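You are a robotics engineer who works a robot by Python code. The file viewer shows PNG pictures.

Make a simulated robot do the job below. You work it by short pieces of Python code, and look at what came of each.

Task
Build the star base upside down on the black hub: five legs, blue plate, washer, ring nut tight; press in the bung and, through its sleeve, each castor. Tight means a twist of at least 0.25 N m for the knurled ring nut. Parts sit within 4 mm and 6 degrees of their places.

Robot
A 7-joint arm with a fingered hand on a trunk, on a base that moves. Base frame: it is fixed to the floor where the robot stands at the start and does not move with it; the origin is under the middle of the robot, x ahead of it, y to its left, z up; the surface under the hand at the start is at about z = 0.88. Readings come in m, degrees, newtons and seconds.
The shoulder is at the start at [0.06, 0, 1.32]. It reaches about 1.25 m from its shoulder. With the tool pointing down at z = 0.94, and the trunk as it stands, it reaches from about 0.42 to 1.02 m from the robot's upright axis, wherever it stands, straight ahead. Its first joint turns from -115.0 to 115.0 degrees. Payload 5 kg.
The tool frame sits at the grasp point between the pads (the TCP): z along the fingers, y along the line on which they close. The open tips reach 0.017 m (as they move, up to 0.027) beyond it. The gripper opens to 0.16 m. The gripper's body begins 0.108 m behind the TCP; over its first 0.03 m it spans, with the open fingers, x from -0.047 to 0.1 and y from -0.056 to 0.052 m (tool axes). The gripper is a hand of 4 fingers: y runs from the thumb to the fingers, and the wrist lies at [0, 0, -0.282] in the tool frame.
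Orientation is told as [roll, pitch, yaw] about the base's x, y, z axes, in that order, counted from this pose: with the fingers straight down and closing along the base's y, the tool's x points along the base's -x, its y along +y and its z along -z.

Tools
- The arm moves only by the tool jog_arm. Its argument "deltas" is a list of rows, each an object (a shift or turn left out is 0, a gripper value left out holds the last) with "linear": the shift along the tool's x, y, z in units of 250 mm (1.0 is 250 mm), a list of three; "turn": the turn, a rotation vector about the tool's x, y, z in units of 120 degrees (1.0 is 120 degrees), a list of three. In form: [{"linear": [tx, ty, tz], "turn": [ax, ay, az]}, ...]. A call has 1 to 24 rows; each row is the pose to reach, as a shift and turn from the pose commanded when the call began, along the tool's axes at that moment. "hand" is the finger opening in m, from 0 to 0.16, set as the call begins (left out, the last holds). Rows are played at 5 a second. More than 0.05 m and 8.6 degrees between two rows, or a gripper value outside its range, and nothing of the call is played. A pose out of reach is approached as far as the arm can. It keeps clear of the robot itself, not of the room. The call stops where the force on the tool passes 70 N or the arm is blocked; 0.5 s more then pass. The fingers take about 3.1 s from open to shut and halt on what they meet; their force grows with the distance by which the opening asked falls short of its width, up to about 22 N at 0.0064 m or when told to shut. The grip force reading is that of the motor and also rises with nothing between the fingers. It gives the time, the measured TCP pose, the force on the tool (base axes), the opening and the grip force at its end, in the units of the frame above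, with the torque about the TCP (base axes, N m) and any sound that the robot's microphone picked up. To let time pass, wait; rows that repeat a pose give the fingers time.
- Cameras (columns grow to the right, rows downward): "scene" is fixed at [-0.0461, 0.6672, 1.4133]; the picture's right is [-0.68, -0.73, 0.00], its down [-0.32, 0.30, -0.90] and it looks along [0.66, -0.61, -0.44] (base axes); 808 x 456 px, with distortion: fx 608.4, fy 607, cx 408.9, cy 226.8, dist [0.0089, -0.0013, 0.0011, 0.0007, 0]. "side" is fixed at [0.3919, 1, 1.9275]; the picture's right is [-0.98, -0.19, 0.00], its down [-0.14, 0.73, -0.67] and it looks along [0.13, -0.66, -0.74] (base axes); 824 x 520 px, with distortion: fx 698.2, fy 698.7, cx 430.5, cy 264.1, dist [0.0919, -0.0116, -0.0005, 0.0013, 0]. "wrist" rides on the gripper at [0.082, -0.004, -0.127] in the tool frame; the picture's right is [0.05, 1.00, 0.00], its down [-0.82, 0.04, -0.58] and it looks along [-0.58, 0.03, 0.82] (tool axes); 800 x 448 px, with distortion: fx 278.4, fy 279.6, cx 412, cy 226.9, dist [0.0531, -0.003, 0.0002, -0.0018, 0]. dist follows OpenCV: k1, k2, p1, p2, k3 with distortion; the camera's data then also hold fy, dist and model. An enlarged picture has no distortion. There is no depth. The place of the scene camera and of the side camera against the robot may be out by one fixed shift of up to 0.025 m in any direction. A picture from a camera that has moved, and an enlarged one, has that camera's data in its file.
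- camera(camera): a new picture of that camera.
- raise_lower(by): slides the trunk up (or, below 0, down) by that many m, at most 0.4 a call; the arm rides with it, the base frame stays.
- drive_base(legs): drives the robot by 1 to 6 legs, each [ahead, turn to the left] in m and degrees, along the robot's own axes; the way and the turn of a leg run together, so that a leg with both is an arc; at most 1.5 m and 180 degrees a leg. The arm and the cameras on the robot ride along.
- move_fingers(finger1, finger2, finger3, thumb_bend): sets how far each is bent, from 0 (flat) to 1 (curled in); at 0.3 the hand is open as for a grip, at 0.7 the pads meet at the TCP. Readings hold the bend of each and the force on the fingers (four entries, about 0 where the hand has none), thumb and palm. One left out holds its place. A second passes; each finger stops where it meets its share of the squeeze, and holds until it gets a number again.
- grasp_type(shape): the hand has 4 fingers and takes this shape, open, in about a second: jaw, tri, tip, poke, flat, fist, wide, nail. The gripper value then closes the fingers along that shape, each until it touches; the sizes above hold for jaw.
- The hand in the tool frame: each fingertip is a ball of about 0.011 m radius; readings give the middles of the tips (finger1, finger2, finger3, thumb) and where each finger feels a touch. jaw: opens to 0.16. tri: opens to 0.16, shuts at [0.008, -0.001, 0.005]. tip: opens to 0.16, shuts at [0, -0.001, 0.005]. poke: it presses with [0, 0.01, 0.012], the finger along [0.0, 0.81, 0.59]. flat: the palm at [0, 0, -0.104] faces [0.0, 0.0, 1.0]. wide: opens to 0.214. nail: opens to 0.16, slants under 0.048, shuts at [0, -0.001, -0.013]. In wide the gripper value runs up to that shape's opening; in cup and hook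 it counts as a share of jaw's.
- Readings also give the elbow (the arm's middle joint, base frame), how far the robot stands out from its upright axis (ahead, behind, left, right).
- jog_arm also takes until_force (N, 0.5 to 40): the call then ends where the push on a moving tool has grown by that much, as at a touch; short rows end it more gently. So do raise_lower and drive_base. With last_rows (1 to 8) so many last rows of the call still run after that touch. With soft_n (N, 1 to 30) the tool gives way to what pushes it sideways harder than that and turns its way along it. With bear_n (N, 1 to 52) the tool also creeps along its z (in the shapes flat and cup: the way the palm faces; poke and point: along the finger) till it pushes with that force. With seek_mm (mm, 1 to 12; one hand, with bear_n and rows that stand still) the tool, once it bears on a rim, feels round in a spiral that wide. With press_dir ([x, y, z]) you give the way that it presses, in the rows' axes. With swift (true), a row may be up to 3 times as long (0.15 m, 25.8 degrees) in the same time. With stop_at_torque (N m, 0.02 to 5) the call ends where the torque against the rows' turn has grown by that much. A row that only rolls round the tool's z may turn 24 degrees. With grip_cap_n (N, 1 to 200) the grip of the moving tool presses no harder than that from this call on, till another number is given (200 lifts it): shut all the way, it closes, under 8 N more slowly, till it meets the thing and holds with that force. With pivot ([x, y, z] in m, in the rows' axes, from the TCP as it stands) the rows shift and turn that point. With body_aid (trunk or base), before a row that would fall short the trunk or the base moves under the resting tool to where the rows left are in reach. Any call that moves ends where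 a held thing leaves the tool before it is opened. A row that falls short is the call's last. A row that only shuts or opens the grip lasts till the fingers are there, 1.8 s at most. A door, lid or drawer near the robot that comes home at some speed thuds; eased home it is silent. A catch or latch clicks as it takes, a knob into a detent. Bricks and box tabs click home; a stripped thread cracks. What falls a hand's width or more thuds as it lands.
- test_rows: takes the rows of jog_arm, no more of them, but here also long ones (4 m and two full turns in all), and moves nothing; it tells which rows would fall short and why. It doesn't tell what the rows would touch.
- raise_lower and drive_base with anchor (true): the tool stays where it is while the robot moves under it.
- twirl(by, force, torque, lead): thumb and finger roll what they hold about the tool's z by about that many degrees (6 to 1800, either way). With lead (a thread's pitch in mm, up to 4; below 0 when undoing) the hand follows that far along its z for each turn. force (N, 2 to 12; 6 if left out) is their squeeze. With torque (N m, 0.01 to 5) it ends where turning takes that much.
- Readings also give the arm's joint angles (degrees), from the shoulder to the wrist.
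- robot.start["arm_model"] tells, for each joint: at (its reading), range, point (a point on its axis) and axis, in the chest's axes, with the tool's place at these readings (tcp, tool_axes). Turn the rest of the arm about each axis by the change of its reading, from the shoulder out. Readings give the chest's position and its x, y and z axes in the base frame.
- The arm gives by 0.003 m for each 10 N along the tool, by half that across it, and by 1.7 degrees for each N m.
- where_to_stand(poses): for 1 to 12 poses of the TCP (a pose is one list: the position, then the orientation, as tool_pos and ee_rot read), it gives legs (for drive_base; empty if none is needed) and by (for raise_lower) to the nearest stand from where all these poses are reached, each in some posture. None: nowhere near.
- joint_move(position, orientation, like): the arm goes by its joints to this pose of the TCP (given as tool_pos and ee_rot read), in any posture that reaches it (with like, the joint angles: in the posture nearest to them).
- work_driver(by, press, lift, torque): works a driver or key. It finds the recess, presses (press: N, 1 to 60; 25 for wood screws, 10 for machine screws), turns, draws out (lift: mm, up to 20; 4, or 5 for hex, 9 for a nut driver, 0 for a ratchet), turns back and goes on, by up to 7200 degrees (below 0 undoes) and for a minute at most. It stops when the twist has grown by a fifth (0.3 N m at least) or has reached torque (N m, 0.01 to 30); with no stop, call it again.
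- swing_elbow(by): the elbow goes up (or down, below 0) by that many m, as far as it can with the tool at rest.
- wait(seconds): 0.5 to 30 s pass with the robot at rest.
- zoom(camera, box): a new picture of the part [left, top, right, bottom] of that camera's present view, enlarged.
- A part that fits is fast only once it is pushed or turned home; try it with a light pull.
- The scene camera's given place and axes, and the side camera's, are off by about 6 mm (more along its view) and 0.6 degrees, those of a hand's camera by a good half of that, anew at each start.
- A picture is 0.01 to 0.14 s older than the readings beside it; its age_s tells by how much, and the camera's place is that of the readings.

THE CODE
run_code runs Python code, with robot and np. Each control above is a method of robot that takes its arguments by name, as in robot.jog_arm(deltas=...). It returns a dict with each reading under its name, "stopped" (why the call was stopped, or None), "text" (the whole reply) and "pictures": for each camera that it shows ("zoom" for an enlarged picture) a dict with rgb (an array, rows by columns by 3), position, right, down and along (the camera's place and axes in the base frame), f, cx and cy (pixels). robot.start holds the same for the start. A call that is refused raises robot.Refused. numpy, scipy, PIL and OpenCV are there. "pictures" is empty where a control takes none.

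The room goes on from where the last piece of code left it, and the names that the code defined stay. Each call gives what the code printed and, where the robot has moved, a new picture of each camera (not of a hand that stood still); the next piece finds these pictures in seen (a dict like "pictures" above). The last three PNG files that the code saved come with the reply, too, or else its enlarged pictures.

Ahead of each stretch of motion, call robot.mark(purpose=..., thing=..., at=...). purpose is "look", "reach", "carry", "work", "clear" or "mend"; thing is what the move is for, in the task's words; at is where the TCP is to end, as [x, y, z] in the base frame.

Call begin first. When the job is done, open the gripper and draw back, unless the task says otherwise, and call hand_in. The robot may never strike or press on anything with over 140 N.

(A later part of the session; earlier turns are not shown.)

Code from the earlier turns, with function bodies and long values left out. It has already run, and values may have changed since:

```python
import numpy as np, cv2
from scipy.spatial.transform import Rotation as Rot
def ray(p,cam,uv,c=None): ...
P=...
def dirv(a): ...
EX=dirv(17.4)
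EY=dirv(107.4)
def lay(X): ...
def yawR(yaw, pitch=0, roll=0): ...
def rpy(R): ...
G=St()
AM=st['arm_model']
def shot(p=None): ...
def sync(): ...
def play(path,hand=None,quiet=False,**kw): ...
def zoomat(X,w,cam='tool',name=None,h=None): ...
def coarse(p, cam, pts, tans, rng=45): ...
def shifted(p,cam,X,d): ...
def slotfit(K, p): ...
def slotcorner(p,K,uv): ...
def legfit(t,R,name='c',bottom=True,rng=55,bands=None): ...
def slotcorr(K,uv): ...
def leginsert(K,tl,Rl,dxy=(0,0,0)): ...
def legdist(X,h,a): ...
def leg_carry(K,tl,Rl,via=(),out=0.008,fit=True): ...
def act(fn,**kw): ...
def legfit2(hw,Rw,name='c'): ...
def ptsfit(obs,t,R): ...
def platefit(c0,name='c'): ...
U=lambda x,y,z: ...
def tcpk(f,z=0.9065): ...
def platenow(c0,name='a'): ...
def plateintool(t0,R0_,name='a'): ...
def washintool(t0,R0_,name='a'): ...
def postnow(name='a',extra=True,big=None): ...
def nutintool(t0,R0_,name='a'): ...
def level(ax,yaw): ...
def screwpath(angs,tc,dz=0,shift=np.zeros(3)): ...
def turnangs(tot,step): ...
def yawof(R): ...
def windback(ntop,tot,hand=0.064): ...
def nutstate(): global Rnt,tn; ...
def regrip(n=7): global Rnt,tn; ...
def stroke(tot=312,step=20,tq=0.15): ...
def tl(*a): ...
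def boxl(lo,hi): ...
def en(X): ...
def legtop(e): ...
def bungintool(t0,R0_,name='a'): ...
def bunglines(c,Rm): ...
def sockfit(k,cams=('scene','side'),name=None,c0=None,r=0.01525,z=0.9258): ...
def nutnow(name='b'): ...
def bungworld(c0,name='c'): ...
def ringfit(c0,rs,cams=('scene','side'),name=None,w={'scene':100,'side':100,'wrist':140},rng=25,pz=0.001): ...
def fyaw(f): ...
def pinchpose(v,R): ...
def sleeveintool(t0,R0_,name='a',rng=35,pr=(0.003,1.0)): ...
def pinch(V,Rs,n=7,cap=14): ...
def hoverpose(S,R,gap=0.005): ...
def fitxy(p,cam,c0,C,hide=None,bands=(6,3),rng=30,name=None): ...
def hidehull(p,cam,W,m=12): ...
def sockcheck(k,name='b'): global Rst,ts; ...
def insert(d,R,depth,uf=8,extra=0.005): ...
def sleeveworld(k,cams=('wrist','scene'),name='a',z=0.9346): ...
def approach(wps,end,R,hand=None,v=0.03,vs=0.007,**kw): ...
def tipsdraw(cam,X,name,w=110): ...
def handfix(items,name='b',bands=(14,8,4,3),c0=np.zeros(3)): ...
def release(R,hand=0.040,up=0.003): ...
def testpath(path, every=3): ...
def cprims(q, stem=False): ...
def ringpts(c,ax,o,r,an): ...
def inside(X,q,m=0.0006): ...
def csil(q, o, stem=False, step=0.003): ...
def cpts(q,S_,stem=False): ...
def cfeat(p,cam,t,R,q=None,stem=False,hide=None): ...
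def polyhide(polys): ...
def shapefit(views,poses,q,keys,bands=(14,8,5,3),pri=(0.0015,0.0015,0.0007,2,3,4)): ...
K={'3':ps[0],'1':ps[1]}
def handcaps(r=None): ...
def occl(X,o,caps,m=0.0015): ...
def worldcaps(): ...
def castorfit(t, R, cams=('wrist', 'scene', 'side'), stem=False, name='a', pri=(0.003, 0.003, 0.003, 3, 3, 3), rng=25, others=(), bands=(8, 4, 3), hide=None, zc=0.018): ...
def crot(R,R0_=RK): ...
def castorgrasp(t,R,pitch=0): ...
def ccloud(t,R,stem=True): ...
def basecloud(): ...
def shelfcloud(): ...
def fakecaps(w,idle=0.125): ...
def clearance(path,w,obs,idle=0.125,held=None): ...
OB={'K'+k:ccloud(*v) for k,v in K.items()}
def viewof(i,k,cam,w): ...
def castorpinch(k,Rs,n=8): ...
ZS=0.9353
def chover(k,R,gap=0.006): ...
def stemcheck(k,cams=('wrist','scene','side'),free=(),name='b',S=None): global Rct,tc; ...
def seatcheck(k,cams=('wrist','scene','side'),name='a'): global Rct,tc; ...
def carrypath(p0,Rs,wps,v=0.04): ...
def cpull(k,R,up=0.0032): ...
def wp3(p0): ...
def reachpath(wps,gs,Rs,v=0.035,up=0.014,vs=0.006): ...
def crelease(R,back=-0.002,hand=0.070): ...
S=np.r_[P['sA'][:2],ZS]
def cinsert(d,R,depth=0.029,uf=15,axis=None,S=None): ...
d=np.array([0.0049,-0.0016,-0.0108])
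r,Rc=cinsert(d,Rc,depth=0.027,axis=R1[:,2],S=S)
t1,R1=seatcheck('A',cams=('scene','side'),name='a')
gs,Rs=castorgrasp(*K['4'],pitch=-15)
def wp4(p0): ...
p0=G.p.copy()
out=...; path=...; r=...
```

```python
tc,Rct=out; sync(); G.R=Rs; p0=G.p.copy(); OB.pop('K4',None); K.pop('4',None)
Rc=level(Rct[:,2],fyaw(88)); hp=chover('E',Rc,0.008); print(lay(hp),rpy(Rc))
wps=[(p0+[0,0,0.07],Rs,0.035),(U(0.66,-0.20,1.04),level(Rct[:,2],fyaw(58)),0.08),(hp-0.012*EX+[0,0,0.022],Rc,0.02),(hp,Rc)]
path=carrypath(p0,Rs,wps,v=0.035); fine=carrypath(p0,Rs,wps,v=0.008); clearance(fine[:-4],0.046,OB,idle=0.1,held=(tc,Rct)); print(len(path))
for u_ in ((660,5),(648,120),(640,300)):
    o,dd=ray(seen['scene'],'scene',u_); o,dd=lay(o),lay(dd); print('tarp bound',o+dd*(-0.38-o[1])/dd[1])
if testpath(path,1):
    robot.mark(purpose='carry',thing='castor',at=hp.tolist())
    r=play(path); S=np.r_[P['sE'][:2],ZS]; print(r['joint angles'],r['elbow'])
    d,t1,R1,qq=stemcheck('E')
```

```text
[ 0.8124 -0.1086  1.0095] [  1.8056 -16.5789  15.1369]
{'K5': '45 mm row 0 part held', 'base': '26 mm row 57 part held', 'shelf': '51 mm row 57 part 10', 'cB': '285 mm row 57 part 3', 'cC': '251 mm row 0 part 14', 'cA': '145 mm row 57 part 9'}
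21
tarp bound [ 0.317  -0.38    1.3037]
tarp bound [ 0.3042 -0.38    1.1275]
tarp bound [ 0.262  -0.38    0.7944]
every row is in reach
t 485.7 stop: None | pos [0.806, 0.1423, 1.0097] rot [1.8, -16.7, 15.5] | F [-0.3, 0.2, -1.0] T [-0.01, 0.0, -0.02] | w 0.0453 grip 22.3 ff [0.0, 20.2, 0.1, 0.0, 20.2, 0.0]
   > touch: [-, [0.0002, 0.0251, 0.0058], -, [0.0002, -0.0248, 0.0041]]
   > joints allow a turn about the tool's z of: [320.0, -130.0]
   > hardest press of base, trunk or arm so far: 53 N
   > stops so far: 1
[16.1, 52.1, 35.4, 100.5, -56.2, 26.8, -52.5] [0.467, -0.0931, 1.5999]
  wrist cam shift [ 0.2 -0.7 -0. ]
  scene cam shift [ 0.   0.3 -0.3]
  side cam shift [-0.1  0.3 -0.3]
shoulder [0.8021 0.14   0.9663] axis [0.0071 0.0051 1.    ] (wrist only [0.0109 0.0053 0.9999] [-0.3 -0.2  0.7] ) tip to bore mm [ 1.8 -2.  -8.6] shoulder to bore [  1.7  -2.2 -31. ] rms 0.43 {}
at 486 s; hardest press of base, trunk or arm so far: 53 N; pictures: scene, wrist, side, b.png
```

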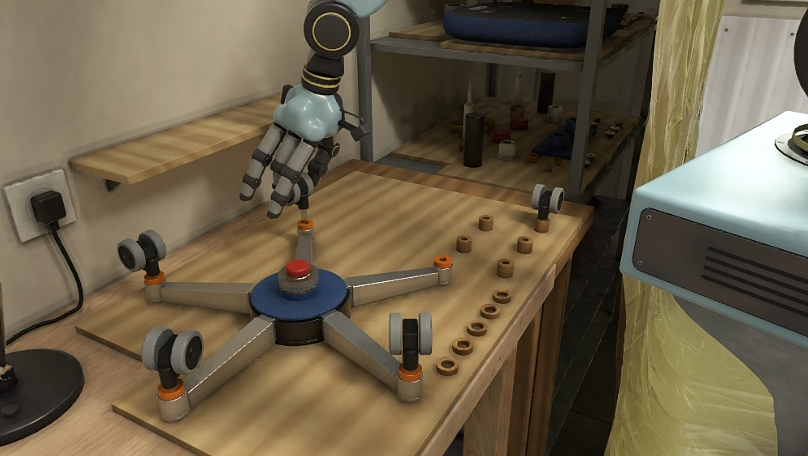

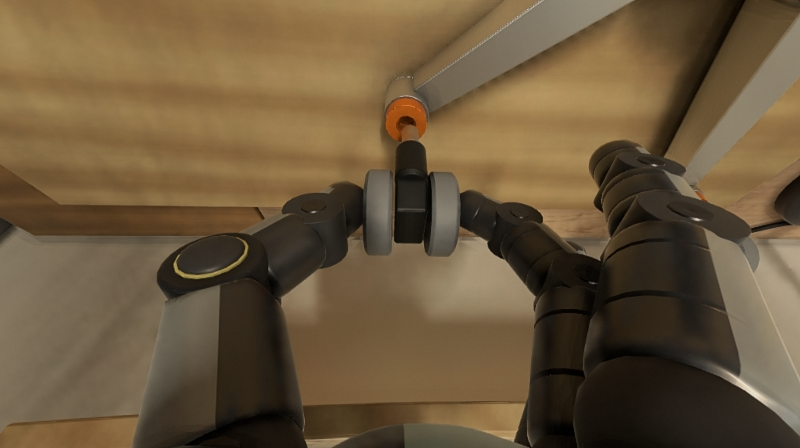

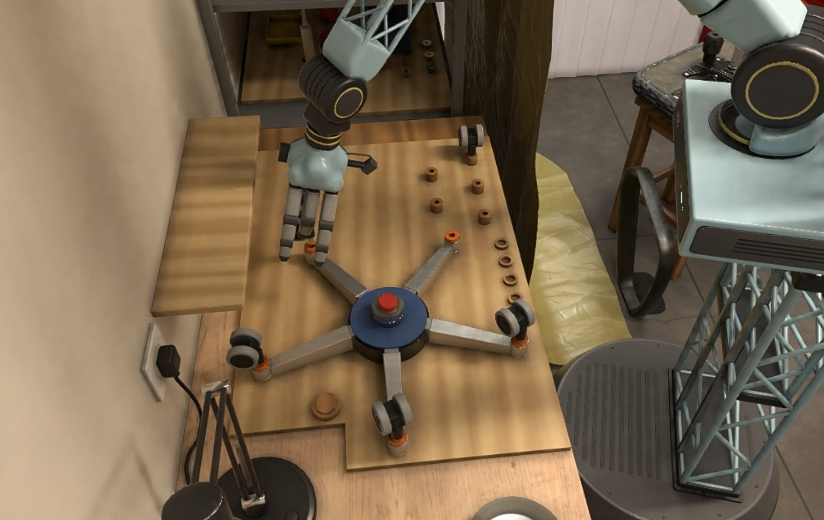

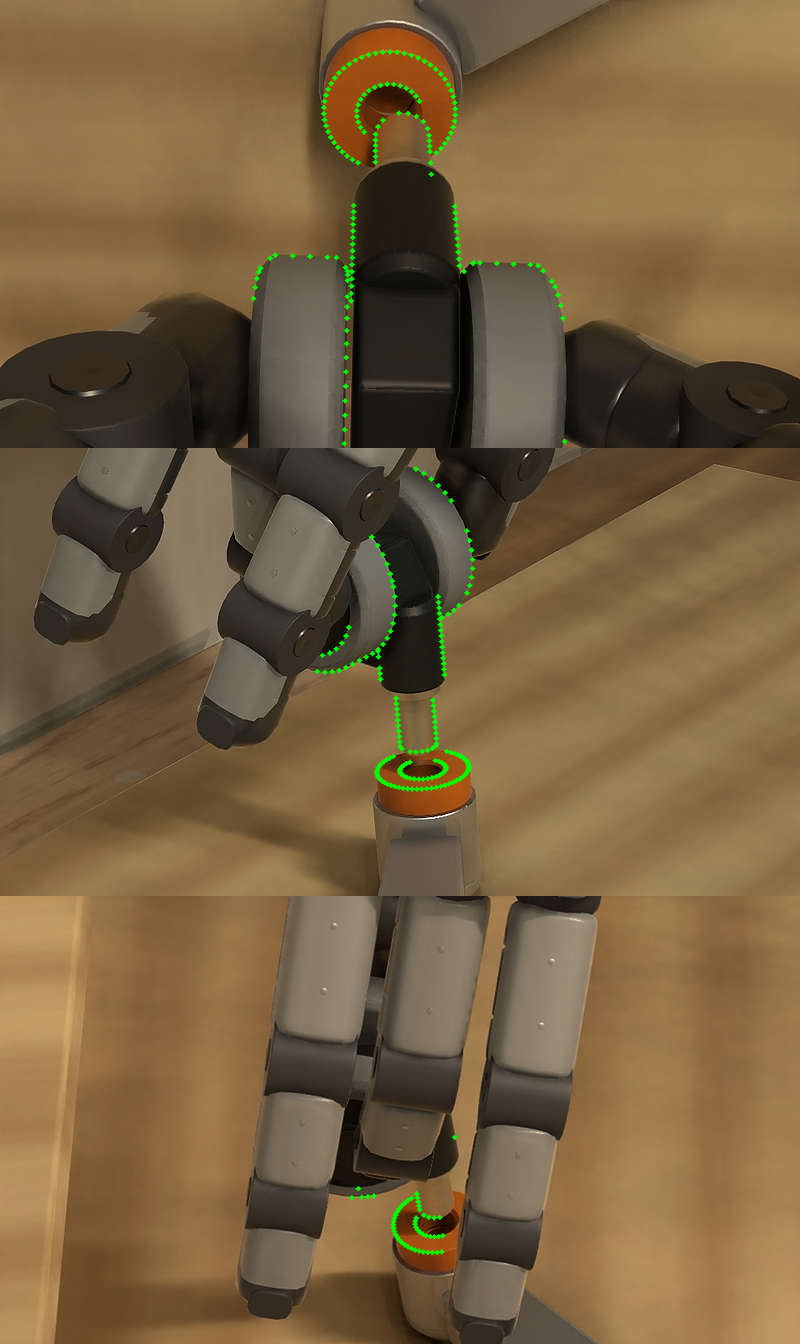

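```python
robot.mark(purpose='work',thing='castor',at=(np.array(G.r['tool_pos'])+d-[0,0,0.0185]).tolist())
r,Rc=cinsert(d,Rc,depth=0.030,axis=R1[:,2],S=S); print(r['joint angles'],r['elbow'])
t1,R1=seatcheck('E',cams=('scene','wrist'),name='a'); zoomat(S+[0,0,0.01],134,'scene','b')
```

```text
t 489.3 stop: stopped in row 16: the force on the tool changed by as much as was asked; the commanded pose now lies on the row's line, as far along as the tool got | pos [0.8082, 0.1397, 0.9815] rot [2.3, -17.1, 15.4] | F [-1.3, 0.1, 3.0] T [0.03, 0.01, 0.02] | w 0.0454 grip 21.9 ff [0.1, 22.2, 0.1, 0.1, 21.9, 0.0]
   > touch: [-, [0.0001, 0.0244, 0.0061], -, [0.0001, -0.025, 0.0042]]
   > joints allow a turn about the tool's z of: [320.0, -130.0]
   > heard: snap
   > hardest press of base, trunk or arm so far: 53 N
   > stops so far: 1
   > stopped in row 16: the force on the tool changed by as much as was asked; the commanded pose now lies on the row's line, as far along as the tool got
stem depth 19.2 mm
[14.7, 53.9, 32.8, 100.2, -57.9, 23.8, -51.0] [0.4747, -0.0841, 1.5867]
in tool [ 0.0169 -0.0016  0.0405] [-0.2923  0.0393 -0.9555] world [0.8046 0.1376 0.9379] [-0.0032 -0.0011  1.    ] vs socket mm [ 0.8 -0.2  2.6] rms 0.43
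at 489 s; hardest press of base, trunk or arm so far: 53 N; pictures: scene, wrist, side, a.png, b.png
```

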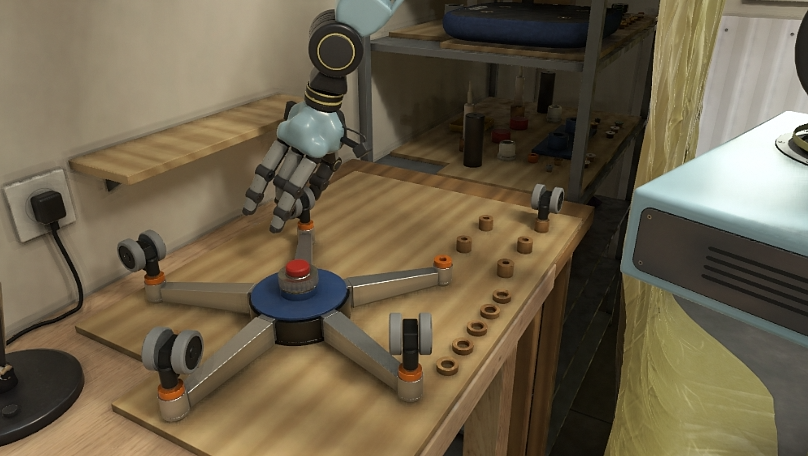

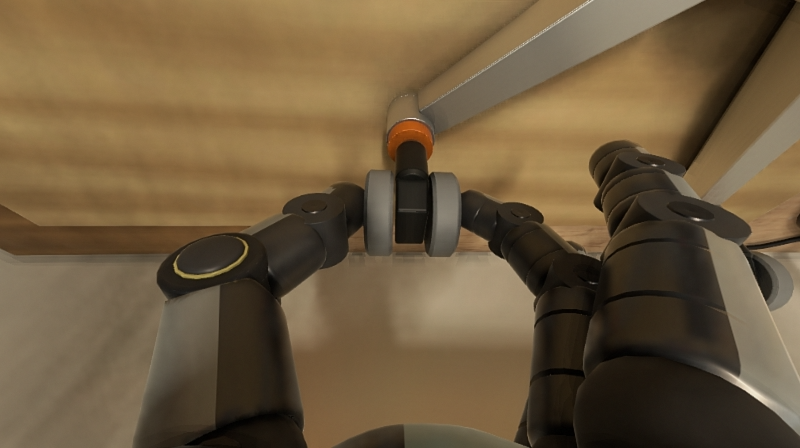

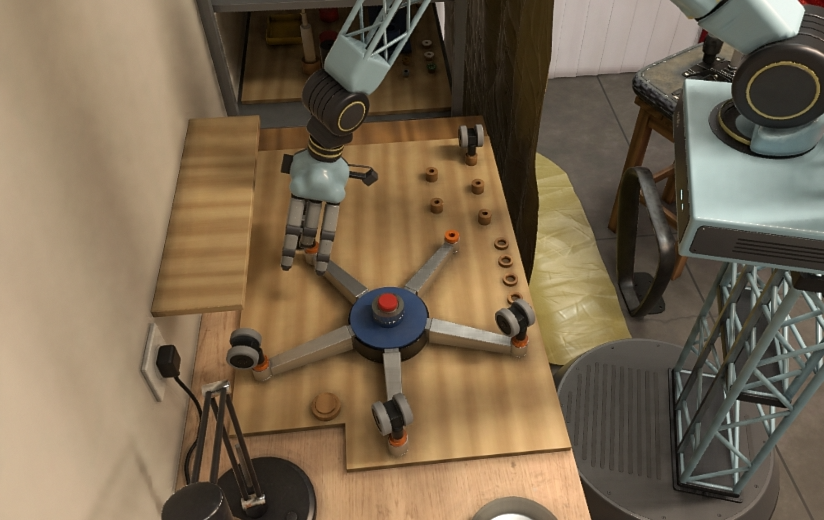

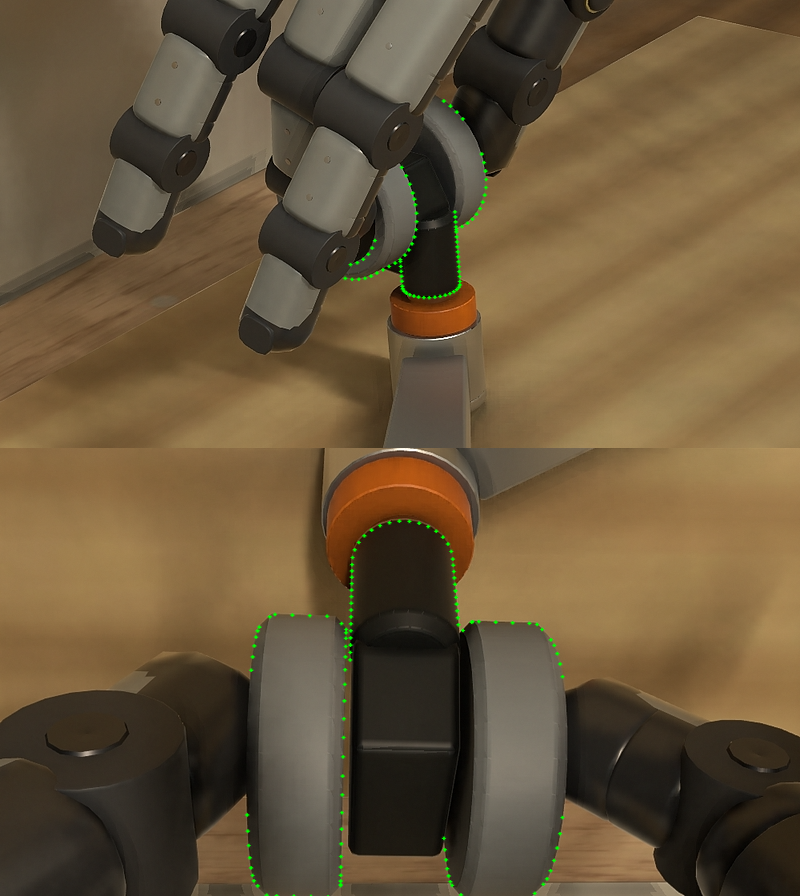

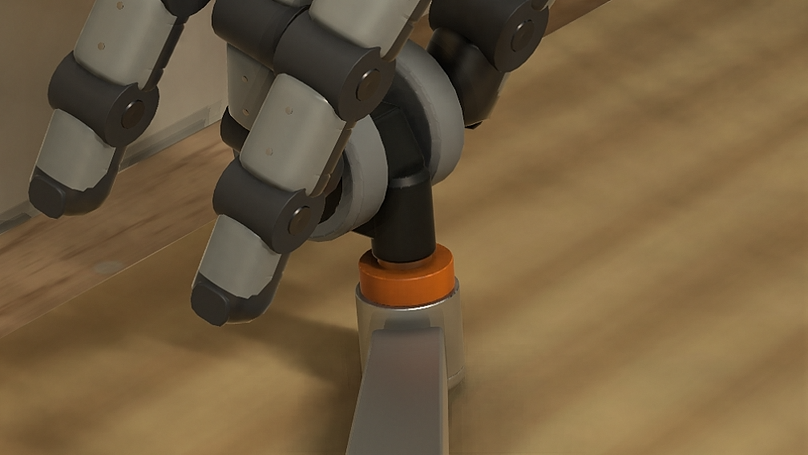

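```python
oldpath=path; r=cpull('E',Rc,up=0.0032)
am=robot.start['arm_model']; print(am)
```

```text
t 490.1 stop: None | pos [0.8082, 0.14, 0.9819] rot [2.2, -17.0, 15.3] | F [-0.6, -1.8, -3.5] T [0.01, -0.02, 0.02] | w 0.0453 grip 21.9 ff [0.0, 20.4, 0.1, 0.0, 21.7, 0.1]
   > touch: [-, [-0.0002, 0.0253, 0.0068], -, [0.0004, -0.0251, 0.004]]
   > joints allow a turn about the tool's z of: [320.0, -130.0]
   > hardest press of base, trunk or arm so far: 53 N
   > stops so far: 1
in tool [ 0.0169 -0.0018  0.0408] [-0.291   0.0377 -0.956 ] world [0.8038 0.1385 0.9388] [-0.0016 -0.0045  1.    ] vs socket mm [0.  0.7 3.5] rms 0.24
{'at': [23.71, 28.02, 29.66, 114.84, -20.21, 42.15, -71.76], 'range': [[-112.0, 112.0], [-18.0, 155.0], [-147.0, 147.0], [2.0, 147.0], [-164.0, 164.0], [-115.0, 115.0], [-172.0, 172.0]], 'point': [[0.0599, -0.0001, -0.0999], [0.0599, -0.0001, 0.0001], [0.1243, -0.0283, 0.1323], [0.3135, -0.0881, 0.4231], [0.4407, -0.0618, 0.3411], [0.6404, 0.0042, 0.1088], [0.6404, 0.0043, 0.0388]], 'axis': [[0.0001, 0.0, -1.0], [0.402, 0.9156, 0.0001], [0.4301, -0.1889, 0.8828], [-0.0507, 0.9713, 0.2325], [0.6373, 0.2107, -0.7412], [-0.3132, 0.9497, 0.0007], [0.0, 0.0007, -1.0]], 'slides': [False, False, False, False, False, False, False], 'tcp': [0.6404, 0.0044, -0.1729], 'tool_axes': [[-1.0, -0.0002, 0.0], [-0.0002, 1.0, 0.0007], [0.0, 0.0007, -1.0]]}
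at 490 s; hardest press of base, trunk or arm so far: 53 N; pictures: scene, wrist, side, 964_zoom.png, 965_zoom.png, 966_zoom.png
```

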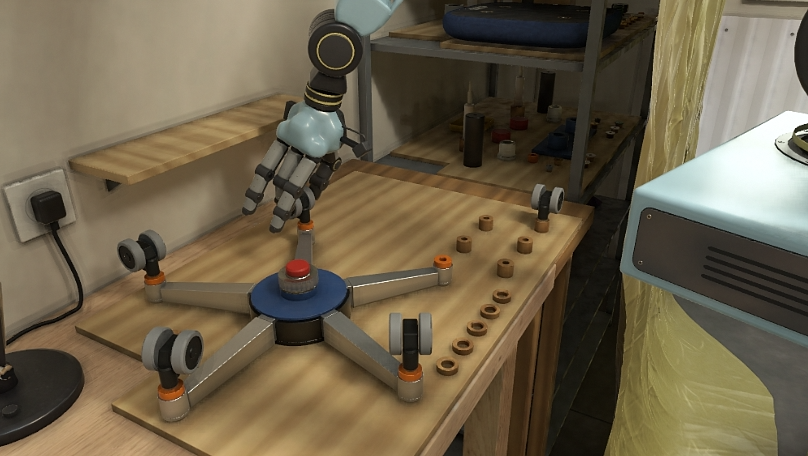

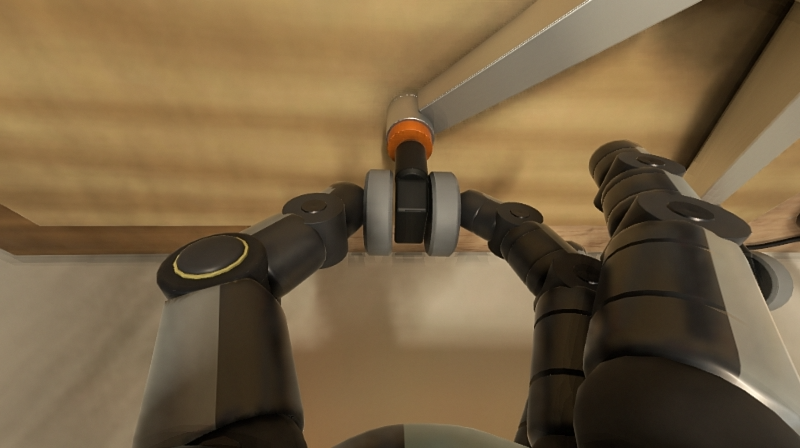

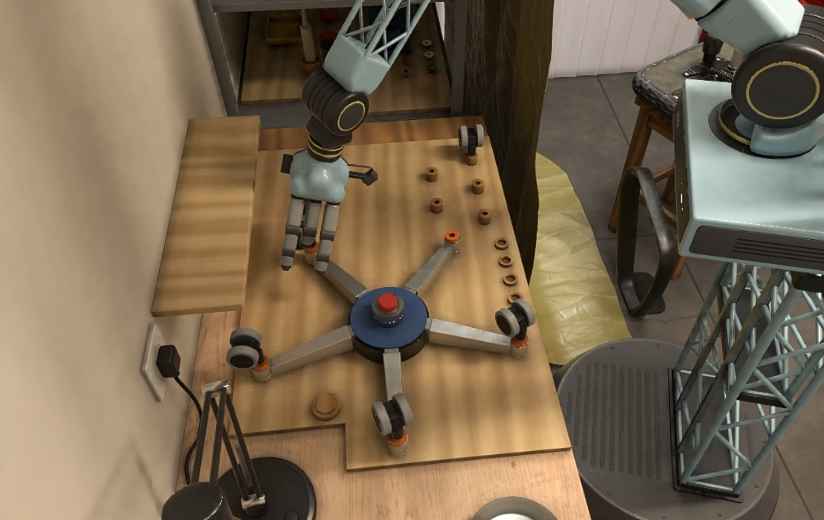

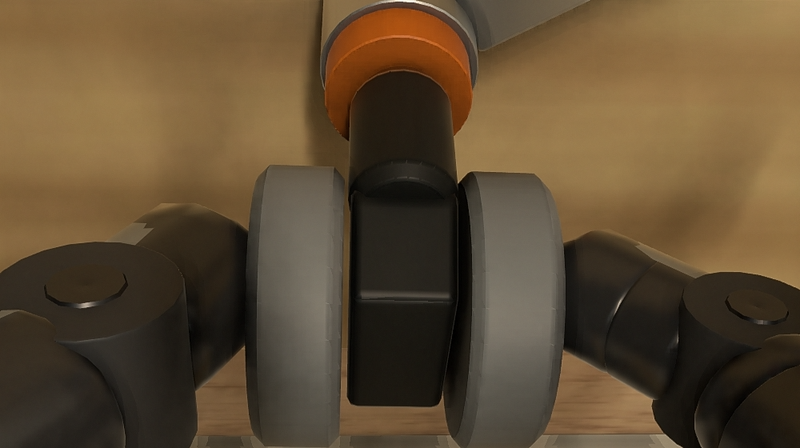

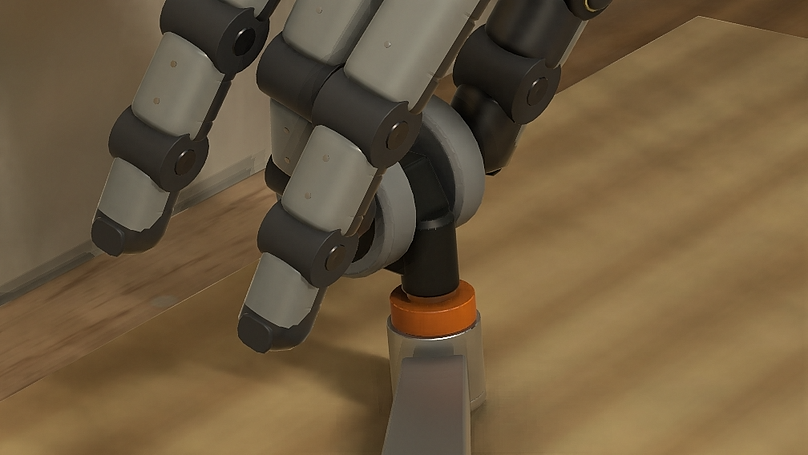

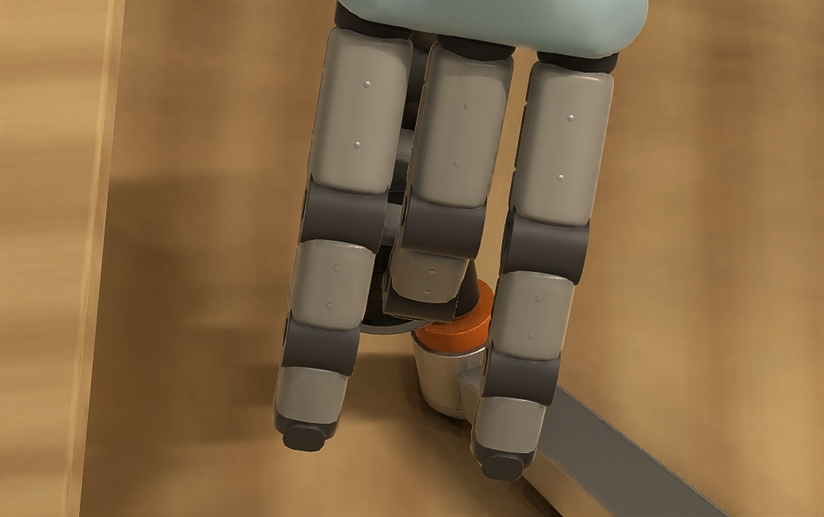

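```python
def fk(qd,chest=np.array([0.0008,0.0005,1.3223])):
    Rr=np.eye(3); tt=np.zeros(3); pts=[];axs=[]
    for i in range(7):
        a=np.array(am['axis'][i]); p_=np.array(am['point'][i]); pts.append(Rr@p_+tt+chest); axs.append(Rr@a)
        Q=Rot.from_rotvec(a/np.linalg.norm(a)*np.radians(qd[i]-am['at'][i])).as_matrix(); tt=tt+Rr@(p_-Q@p_); Rr=Rr@Q
    return Rr@np.array(am['tcp'])+tt+chest,Rr@np.array(am['tool_axes']).T,np.array(pts),np.array(axs)
def simik(qd,path,sub=4):
    qd=np.array(qd,float); out=[]; pa_,Ra,_,_=fk(qd)
    for p_,R_ in path:
        for s in range(1,sub+1):
            pt=pa_+(p_-pa_)*s/sub; Rt=Rot.from_rotvec(Rot.from_matrix(R_@Ra.T).as_rotvec()*s/sub).as_matrix()@Ra
            for it in range(4):
                t_,Rr,pts,axs=fk(qd); J=np.vstack([np.cross(axs,t_-pts).T,axs.T]); e=np.r_[pt-t_,Rot.from_matrix(Rt@Rr.T).as_rotvec()]
                qd+=np.degrees(J.T@np.linalg.solve(J@J.T+1e-5*np.eye(6),e))
        pa_,Ra=p_,R_; out.append(qd.copy())
    return out
print(fk(G.r['joint angles'])[0],fk(G.r['joint angles'])[2][3],G.r['elbow'])
qs=simik([-10.9,41.0,-22.2,135.0,-47.3,-1.9,23.7],oldpath); print('check',np.round(qs[-1],1),fk(qs[-1])[2][3],'min elbow y',min(fk(a)[2][3][1] for a in qs))
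def tarpgap(qs):
    # least distance (in plan) of upper arm and forearm axes from the tarp's edge
    g=[]
    for a in qs:
        pts=fk(a)[2]; X=np.r_[np.linspace(pts[2],pts[3],10),np.linspace(pts[3],pts[5],14)]; g.append(np.linalg.norm(X[:,:2]-[0.41,-0.245],axis=1).min())
    return np.round(g,2)
print(tarpgap(qs))
sync(); G.R=Rc; p0=G.p.copy()
for pit in (-15,-25,-35):
    gs,Rs=castorgrasp(*K['5'],pitch=pit)
    def wp5(p0): return [(p0-0.03*dirv(15)+[0,0,0.05],Rc,0.03),(U(0.62,-0.17,1.045),yawR(fyaw(35),(pit*3-17)/4,-1.4),0.08),(gs-Rs[:,2]*0.06+0.015*EY,Rs,0.035)]
    path=reachpath(wp5(p0),gs,Rs,v=0.04,vs=0.007); qs=simik(G.r['joint angles'],path); print(pit,len(path),np.round(qs[-1]),fk(qs[-1])[2][3],tarpgap(qs))
```

```text
[0.8086 0.141  0.9838] [ 0.4771 -0.0838  1.5879] [0.4758, -0.0867, 1.5909]
check [ 16.1  52.2  35.3 100.3 -56.1  26.9 -52.4] [ 0.467  -0.091   1.6008] min elbow y -0.09859715304977885
[0.2  0.2  0.2  0.2  0.2  0.2  0.21 0.22 0.23 0.24 0.23 0.22 0.21 0.19 0.18 0.17 0.16 0.16 0.15 0.16 0.16]
-15 23 [  6.  41. -15. 129. -52.   2.  17.] [ 0.4165 -0.0483  1.6717] [0.17 0.16 0.16 0.18 0.2  0.21 0.23 0.24 0.25 0.25 0.25 0.23 0.21 0.19 0.16 0.15 0.14 0.14 0.14 0.14 0.14 0.14 0.14]
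-25 23 [-24.  53. -43. 132. -56. -12.  35.] [0.453  0.1407 1.6006] [0.17 0.16 0.16 0.19 0.22 0.26 0.3  0.33 0.34 0.33 0.31 0.28 0.26 0.23 0.2  0.18 0.17 0.17 0.17 0.17 0.16 0.16 0.16]
-35 23 [-36.  62. -51. 134. -37. -15.  28.] [0.4477 0.2423 1.5289] [0.17 0.16 0.16 0.21 0.26 0.33 0.38 0.37 0.37 0.35 0.33 0.31 0.29 0.26 0.24 0.21 0.2  0.2  0.2  0.2  0.19 0.19 0.19]
at 490 s; hardest press of base, trunk or arm so far: 53 N; pictures: none, as the robot has not moved
```

```python
pit=-25; gs,Rs=castorgrasp(*K['5'],pitch=pit)
def wp5(p0): return [(p0-0.03*dirv(15)+[0,0,0.052],Rc,0.03),(U(0.62,-0.17,1.045),yawR(fyaw(35),(pit*3-17)/4,-1.4),0.08),(gs-Rs[:,2]*0.06+0.015*EY,Rs,0.035)]
path=reachpath(wp5(p0),gs,Rs,v=0.04,vs=0.007); clearance(reachpath(wp5(p0),gs,Rs,v=0.008),0.070,OB); out=None
if testpath(path,1):
    r=crelease(Rc,back=-0.001); sync(); G.R=Rc; p0=G.p.copy()
    if r['width']>0.058:
        path=reachpath(wp5(p0),gs,Rs,v=0.04,vs=0.007); print(len(path))
        robot.mark(purpose='reach',thing='castor',at=gs.tolist())
        r=play(path); print(r['joint angles'],r['elbow'])
        if not r['stopped']: out=castorpinch('5',Rs,n=9)
```

```text
{'K5': '8 mm row 70 part 0', 'base': '42 mm row 0 part 0', 'shelf': '53 mm row 0 part 11', 'cB': '257 mm row 6 part 3', 'cC': '216 mm row 30 part 14', 'cA': '112 mm row 0 part 9', 'cE': '8 mm row 0 part 6'}
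every row is in reach
t 492.2 stop: None | pos [0.8081, 0.1402, 0.9818] rot [2.1, -17.0, 15.5] | F [-0.4, 0.2, 0.3] T [0.0, -0.01, 0.03] | w 0.0701 grip 0.1 ff [0.0, 0.0, 0.0, 0.0, 0.1, 0.1]
   > joints allow a turn about the tool's z of: [320.0, -130.0]
   > hardest press of base, trunk or arm so far: 53 N
   > stops so far: 1
Traceback (most recent call last):
  File "code19", line 33, in shot
    SH.append(Shot(G.r,p,(G.p.copy(),G.R.copy())))
              ~~~~^^^^^^^^^^^^^^^^^^^^^^^^^^^^^^^
  File "code19", line 6, in __init__
    s.r={k:v for k,v in r.items() if k!='pictures'}; s.cp=np.array(p['position'],float); s.cR=camR(p); s.cmd=cmd; s.d=np.zeros(6); s.prior()
                                                                                                                                   ~~~~~~~^^
  File "code19", line 8, in prior
    t1,R1=meas(s.r); t3,R3=fk(s.r); R2=s.cR@NOMR.T
                           ~~^^^^^
  File "code209", line 5, in fk
    Q=Rot.from_rotvec(a/np.linalg.norm(a)*np.radians(qd[i]-am['at'][i])).as_matrix(); tt=tt+Rr@(p_-Q@p_); Rr=Rr@Q
                                                     ~~^^^
KeyError: 0
at 492 s; hardest press of base, trunk or arm so far: 53 N; pictures: scene, wrist, side
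```

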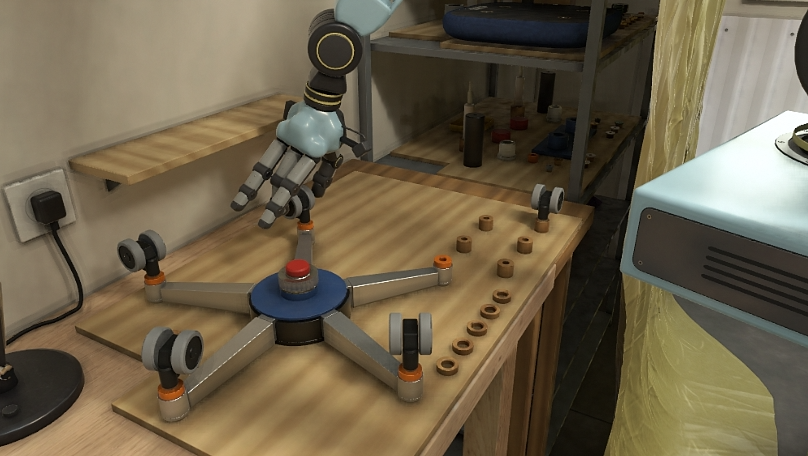

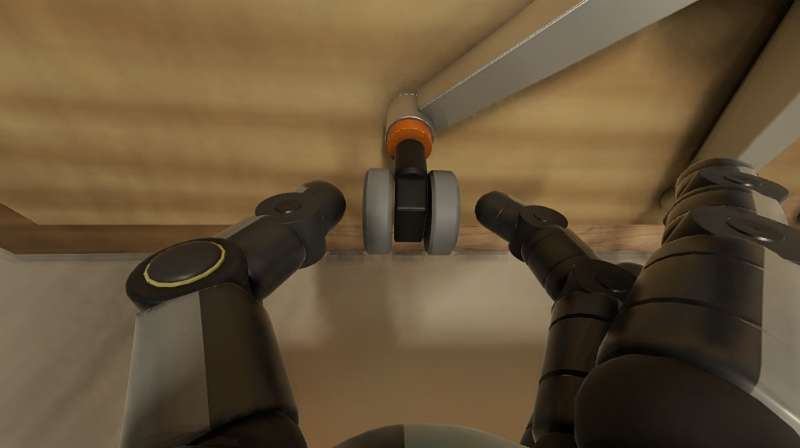

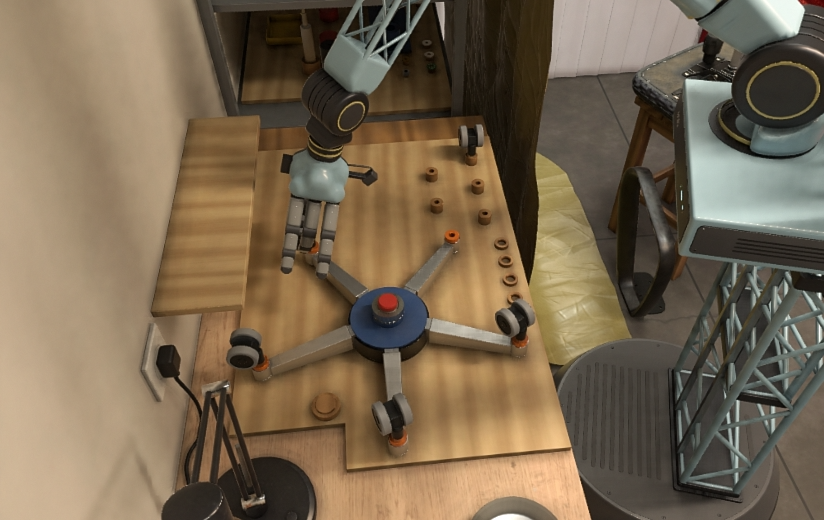

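```python
fk2=fk
def fk(r):
    if not isinstance(r,dict): return fk2(r)
    q=np.radians(np.array(r['joint angles'])-np.array(AM['at'])); Rr=np.eye(3); t=np.zeros(3)
    for a,pt,qq in zip(AM['axis'],AM['point'],q):
        a=np.array(a)/np.linalg.norm(a); Rj=Rot.from_rotvec(a*qq).as_matrix(); pt=np.array(pt)
        t=t+Rr@(pt-Rj@pt); Rr=Rr@Rj
    Cm=np.array(r['chest axes']).T
    return Cm@(Rr@np.array(AM['tcp'])+t)+np.array(r['chest position']), Cm@Rr@np.array(AM['tool_axes']).T
sync(); G.R=Rc; p0=G.p.copy(); print(p0,G.r['tool_pos']); out=None
assert np.linalg.norm(p0-G.r['tool_pos'])<0.004
path=reachpath(wp5(p0),gs,Rs,v=0.04,vs=0.007); print(len(path))
robot.mark(purpose='reach',thing='castor',at=gs.tolist())
r=play(path); print(r['joint angles'],r['elbow'])
if not r['stopped']: out=castorpinch('5',Rs,n=9)
```

```text
[0.8087 0.1393 0.9827] [0.8081, 0.1402, 0.9818]
23
t 497.2 stop: None | pos [0.5531, -0.2247, 0.9612] rot [1.9, -25.0, -71.6] | F [0.2, 0.2, 0.6] T [0.01, -0.03, -0.02] | w 0.0701 grip 0.1 ff [0.1, 0.0, 0.0, 0.0, 0.0, 0.0]
   > joints allow a turn about the tool's z of: [280.0, -240.0]
   > hardest press of base, trunk or arm so far: 53 N
   > stops so far: 1
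[-25.5, 54.1, -45.4, 131.7, -59.3, -14.7, 39.3] [0.4544, 0.156, 1.5888]
[ 0.457  -0.3737  0.9172] [-0.1  1.7  0.6] rms 0.27 correct [-3.6699  2.0707 -0.0426]
t 499.5 stop: None | pos [0.5516, -0.2232, 0.962] rot [1.9, -25.0, -71.6] | F [-0.1, 0.2, 0.3] T [-0.04, 0.01, 0.0] | w 0.0445 grip 22.2 ff [0.1, 20.8, 0.0, 0.1, 21.3, 0.1]
   > mean force: [-0.54, -0.04, 0.03]
   > touch: [-, [0.0003, 0.0239, 0.0058], -, [0.0003, -0.026, 0.0046]]
   > joints allow a turn about the tool's z of: [280.0, -240.0]
   > hardest press of base, trunk or arm so far: 53 N
   > stops so far: 1
[[0.0296, 0.0958, 0.0031], [0.0004, 0.0304, 0.0061], [-0.0301, 0.0982, 0.003], [0.0006, -0.0346, 0.0037]]
in tool [ 0.0229 -0.0024  0.0376] axis [-0.4536  0.0338 -0.8905] contact [0.0056 0.0001 0.0395] rms 0.25
at 499 s; hardest press of base, trunk or arm so far: 53 N; pictures: scene, wrist, side, b.png, a.png
```

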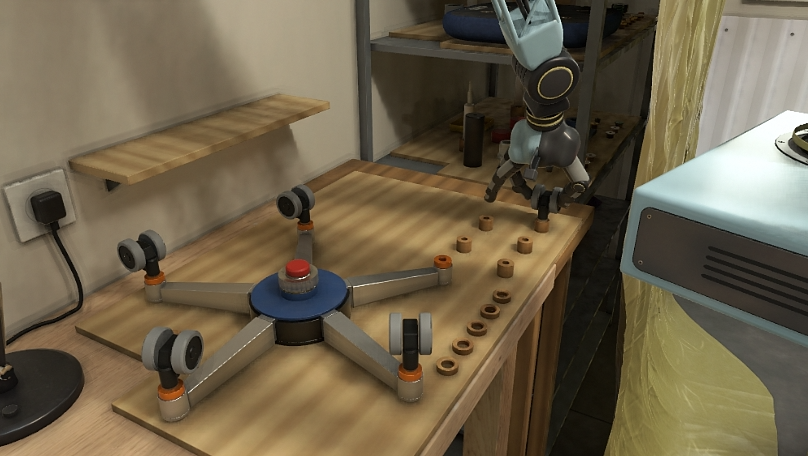

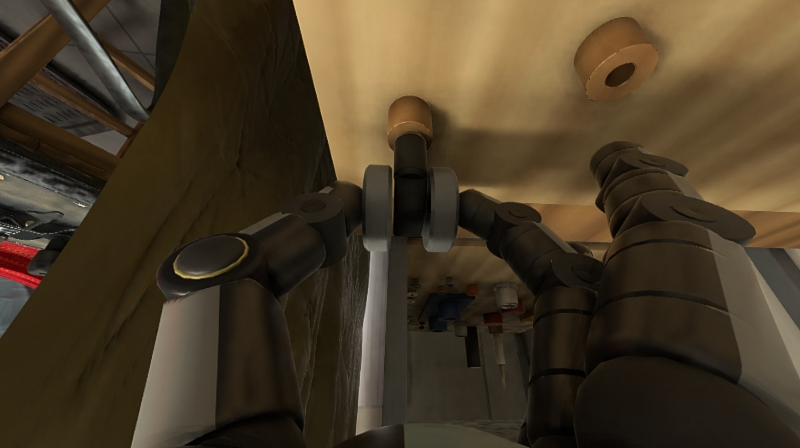

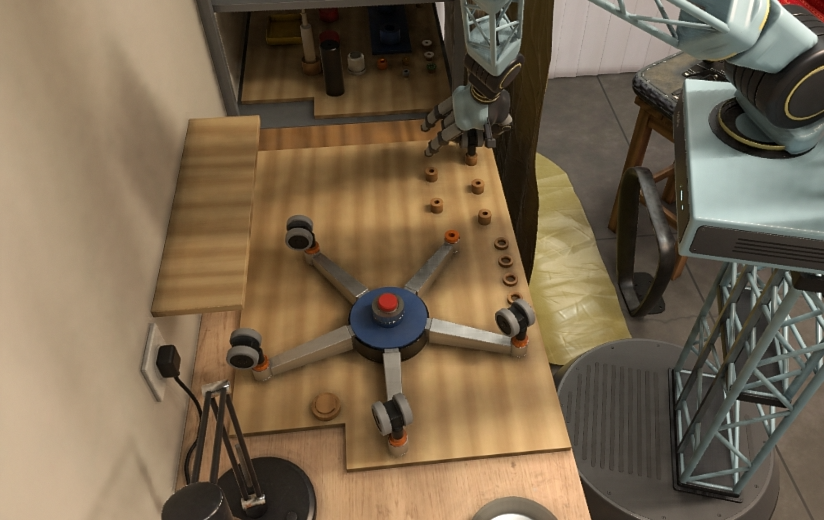

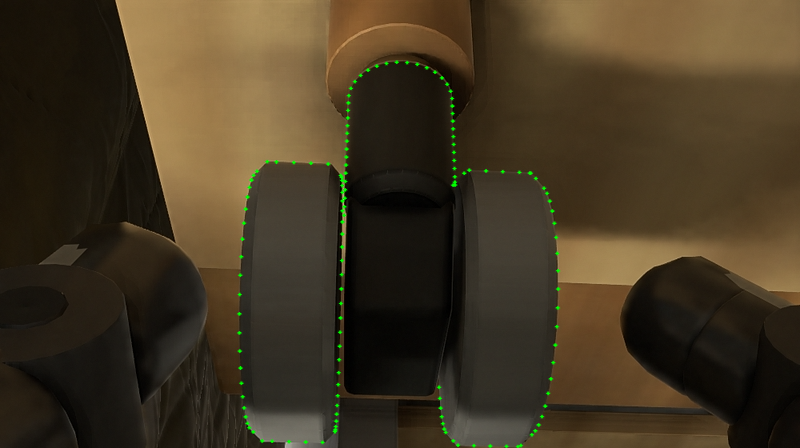

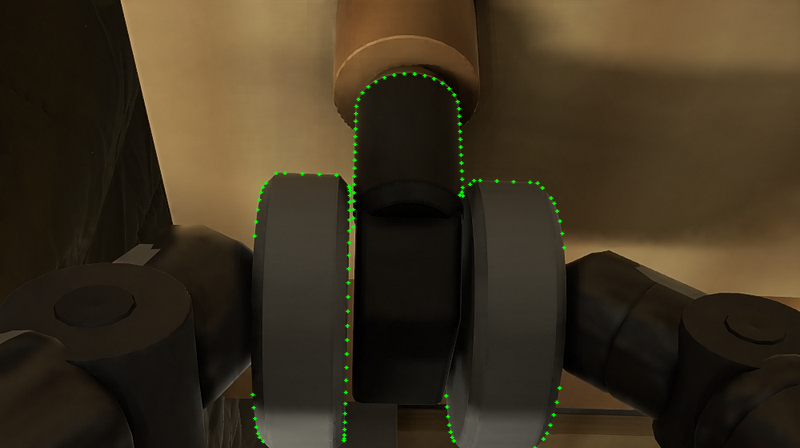

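```python
tc,Rct=out; sync(); G.R=Rs; p0=G.p.copy(); OB.pop('K5',None); K.pop('5',None)
Rc=level(Rct[:,2],fyaw(0)); hp=chover('D',Rc,0.008); print(lay(hp),rpy(Rc))
wps=[(p0+[0,0,0.068],Rs,0.035),(hp-0.008*EY+[0,0,0.022],Rc,0.02),(hp,Rc)]
path=carrypath(p0,Rs,wps,v=0.03); fine=carrypath(p0,Rs,wps,v=0.008); clearance(fine[:-4],0.046,OB,idle=0.1,held=(tc,Rct)); clearance([(hp-[0,0,0.027],Rc)],0.07,OB); print(len(path))
qs=simik(G.r['joint angles'],path); print(np.round(qs[-1]),tarpgap(qs).min())
if testpath(path,1):
    robot.mark(purpose='carry',thing='castor',at=hp.tolist())
    r=play(path); S=np.r_[P['sD'][:2],ZS]; print(r['joint angles'],r['elbow'])
    d,t1,R1,qq=stemcheck('D')
```

```text
[ 0.5357 -0.1122  1.0097] [  2.171  -26.9774 -73.1208]
{'base': '26 mm row 42 part held', 'shelf': '243 mm row 42 part 9', 'cB': '279 mm row 42 part 14', 'cC': '139 mm row 42 part 14', 'cA': '323 mm row 42 part 4', 'cE': '155 mm row 42 part 3'}
{'base': '40 mm row 0 part 0', 'shelf': '225 mm row 0 part 9', 'cB': '254 mm row 0 part 14', 'cC': '103 mm row 0 part 14', 'cA': '291 mm row 0 part 3', 'cE': '129 mm row 0 part 3'}
17
[-38.  38. -18. 132. -52.  20.  56.] 0.16
every row is in reach
t 503.3 stop: None | pos [0.541, 0.0541, 1.012] rot [2.3, -26.8, -72.7] | F [-0.7, -0.3, -0.5] T [0.01, 0.04, 0.0] | w 0.0445 grip 21.6 ff [0.0, 20.9, 0.0, 0.0, 20.8, 0.0]
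   > touch: [-, [0.0, 0.0242, 0.0058], -, [0.0001, -0.0264, 0.0034]]
   > joints allow a turn about the tool's z of: [230.0, -250.0]
   > hardest press of base, trunk or arm so far: 53 N
   > stops so far: 1
[-37.6, 37.0, -18.0, 132.3, -53.4, 20.2, 56.9] [0.3338, 0.1926, 1.6991]
  wrist cam shift [-0.4  0.5 -0.5]
  scene cam shift [0.4 0.2 0.3]
  side cam shift [0.6 0.  0.1]
shoulder [0.5391 0.0565 0.9685] axis [-0.0004 -0.007   1.    ] (wrist only [ 0.0036 -0.0175  0.9998] [ 0.1 -0.4 -0.2] ) tip to bore mm [  3.8  -0.7 -10.8] shoulder to bore [  3.8  -0.5 -33.2] rms 0.31 {}
at 503 s; hardest press of base, trunk or arm so far: 53 N; pictures: scene, wrist, side, b.png
```

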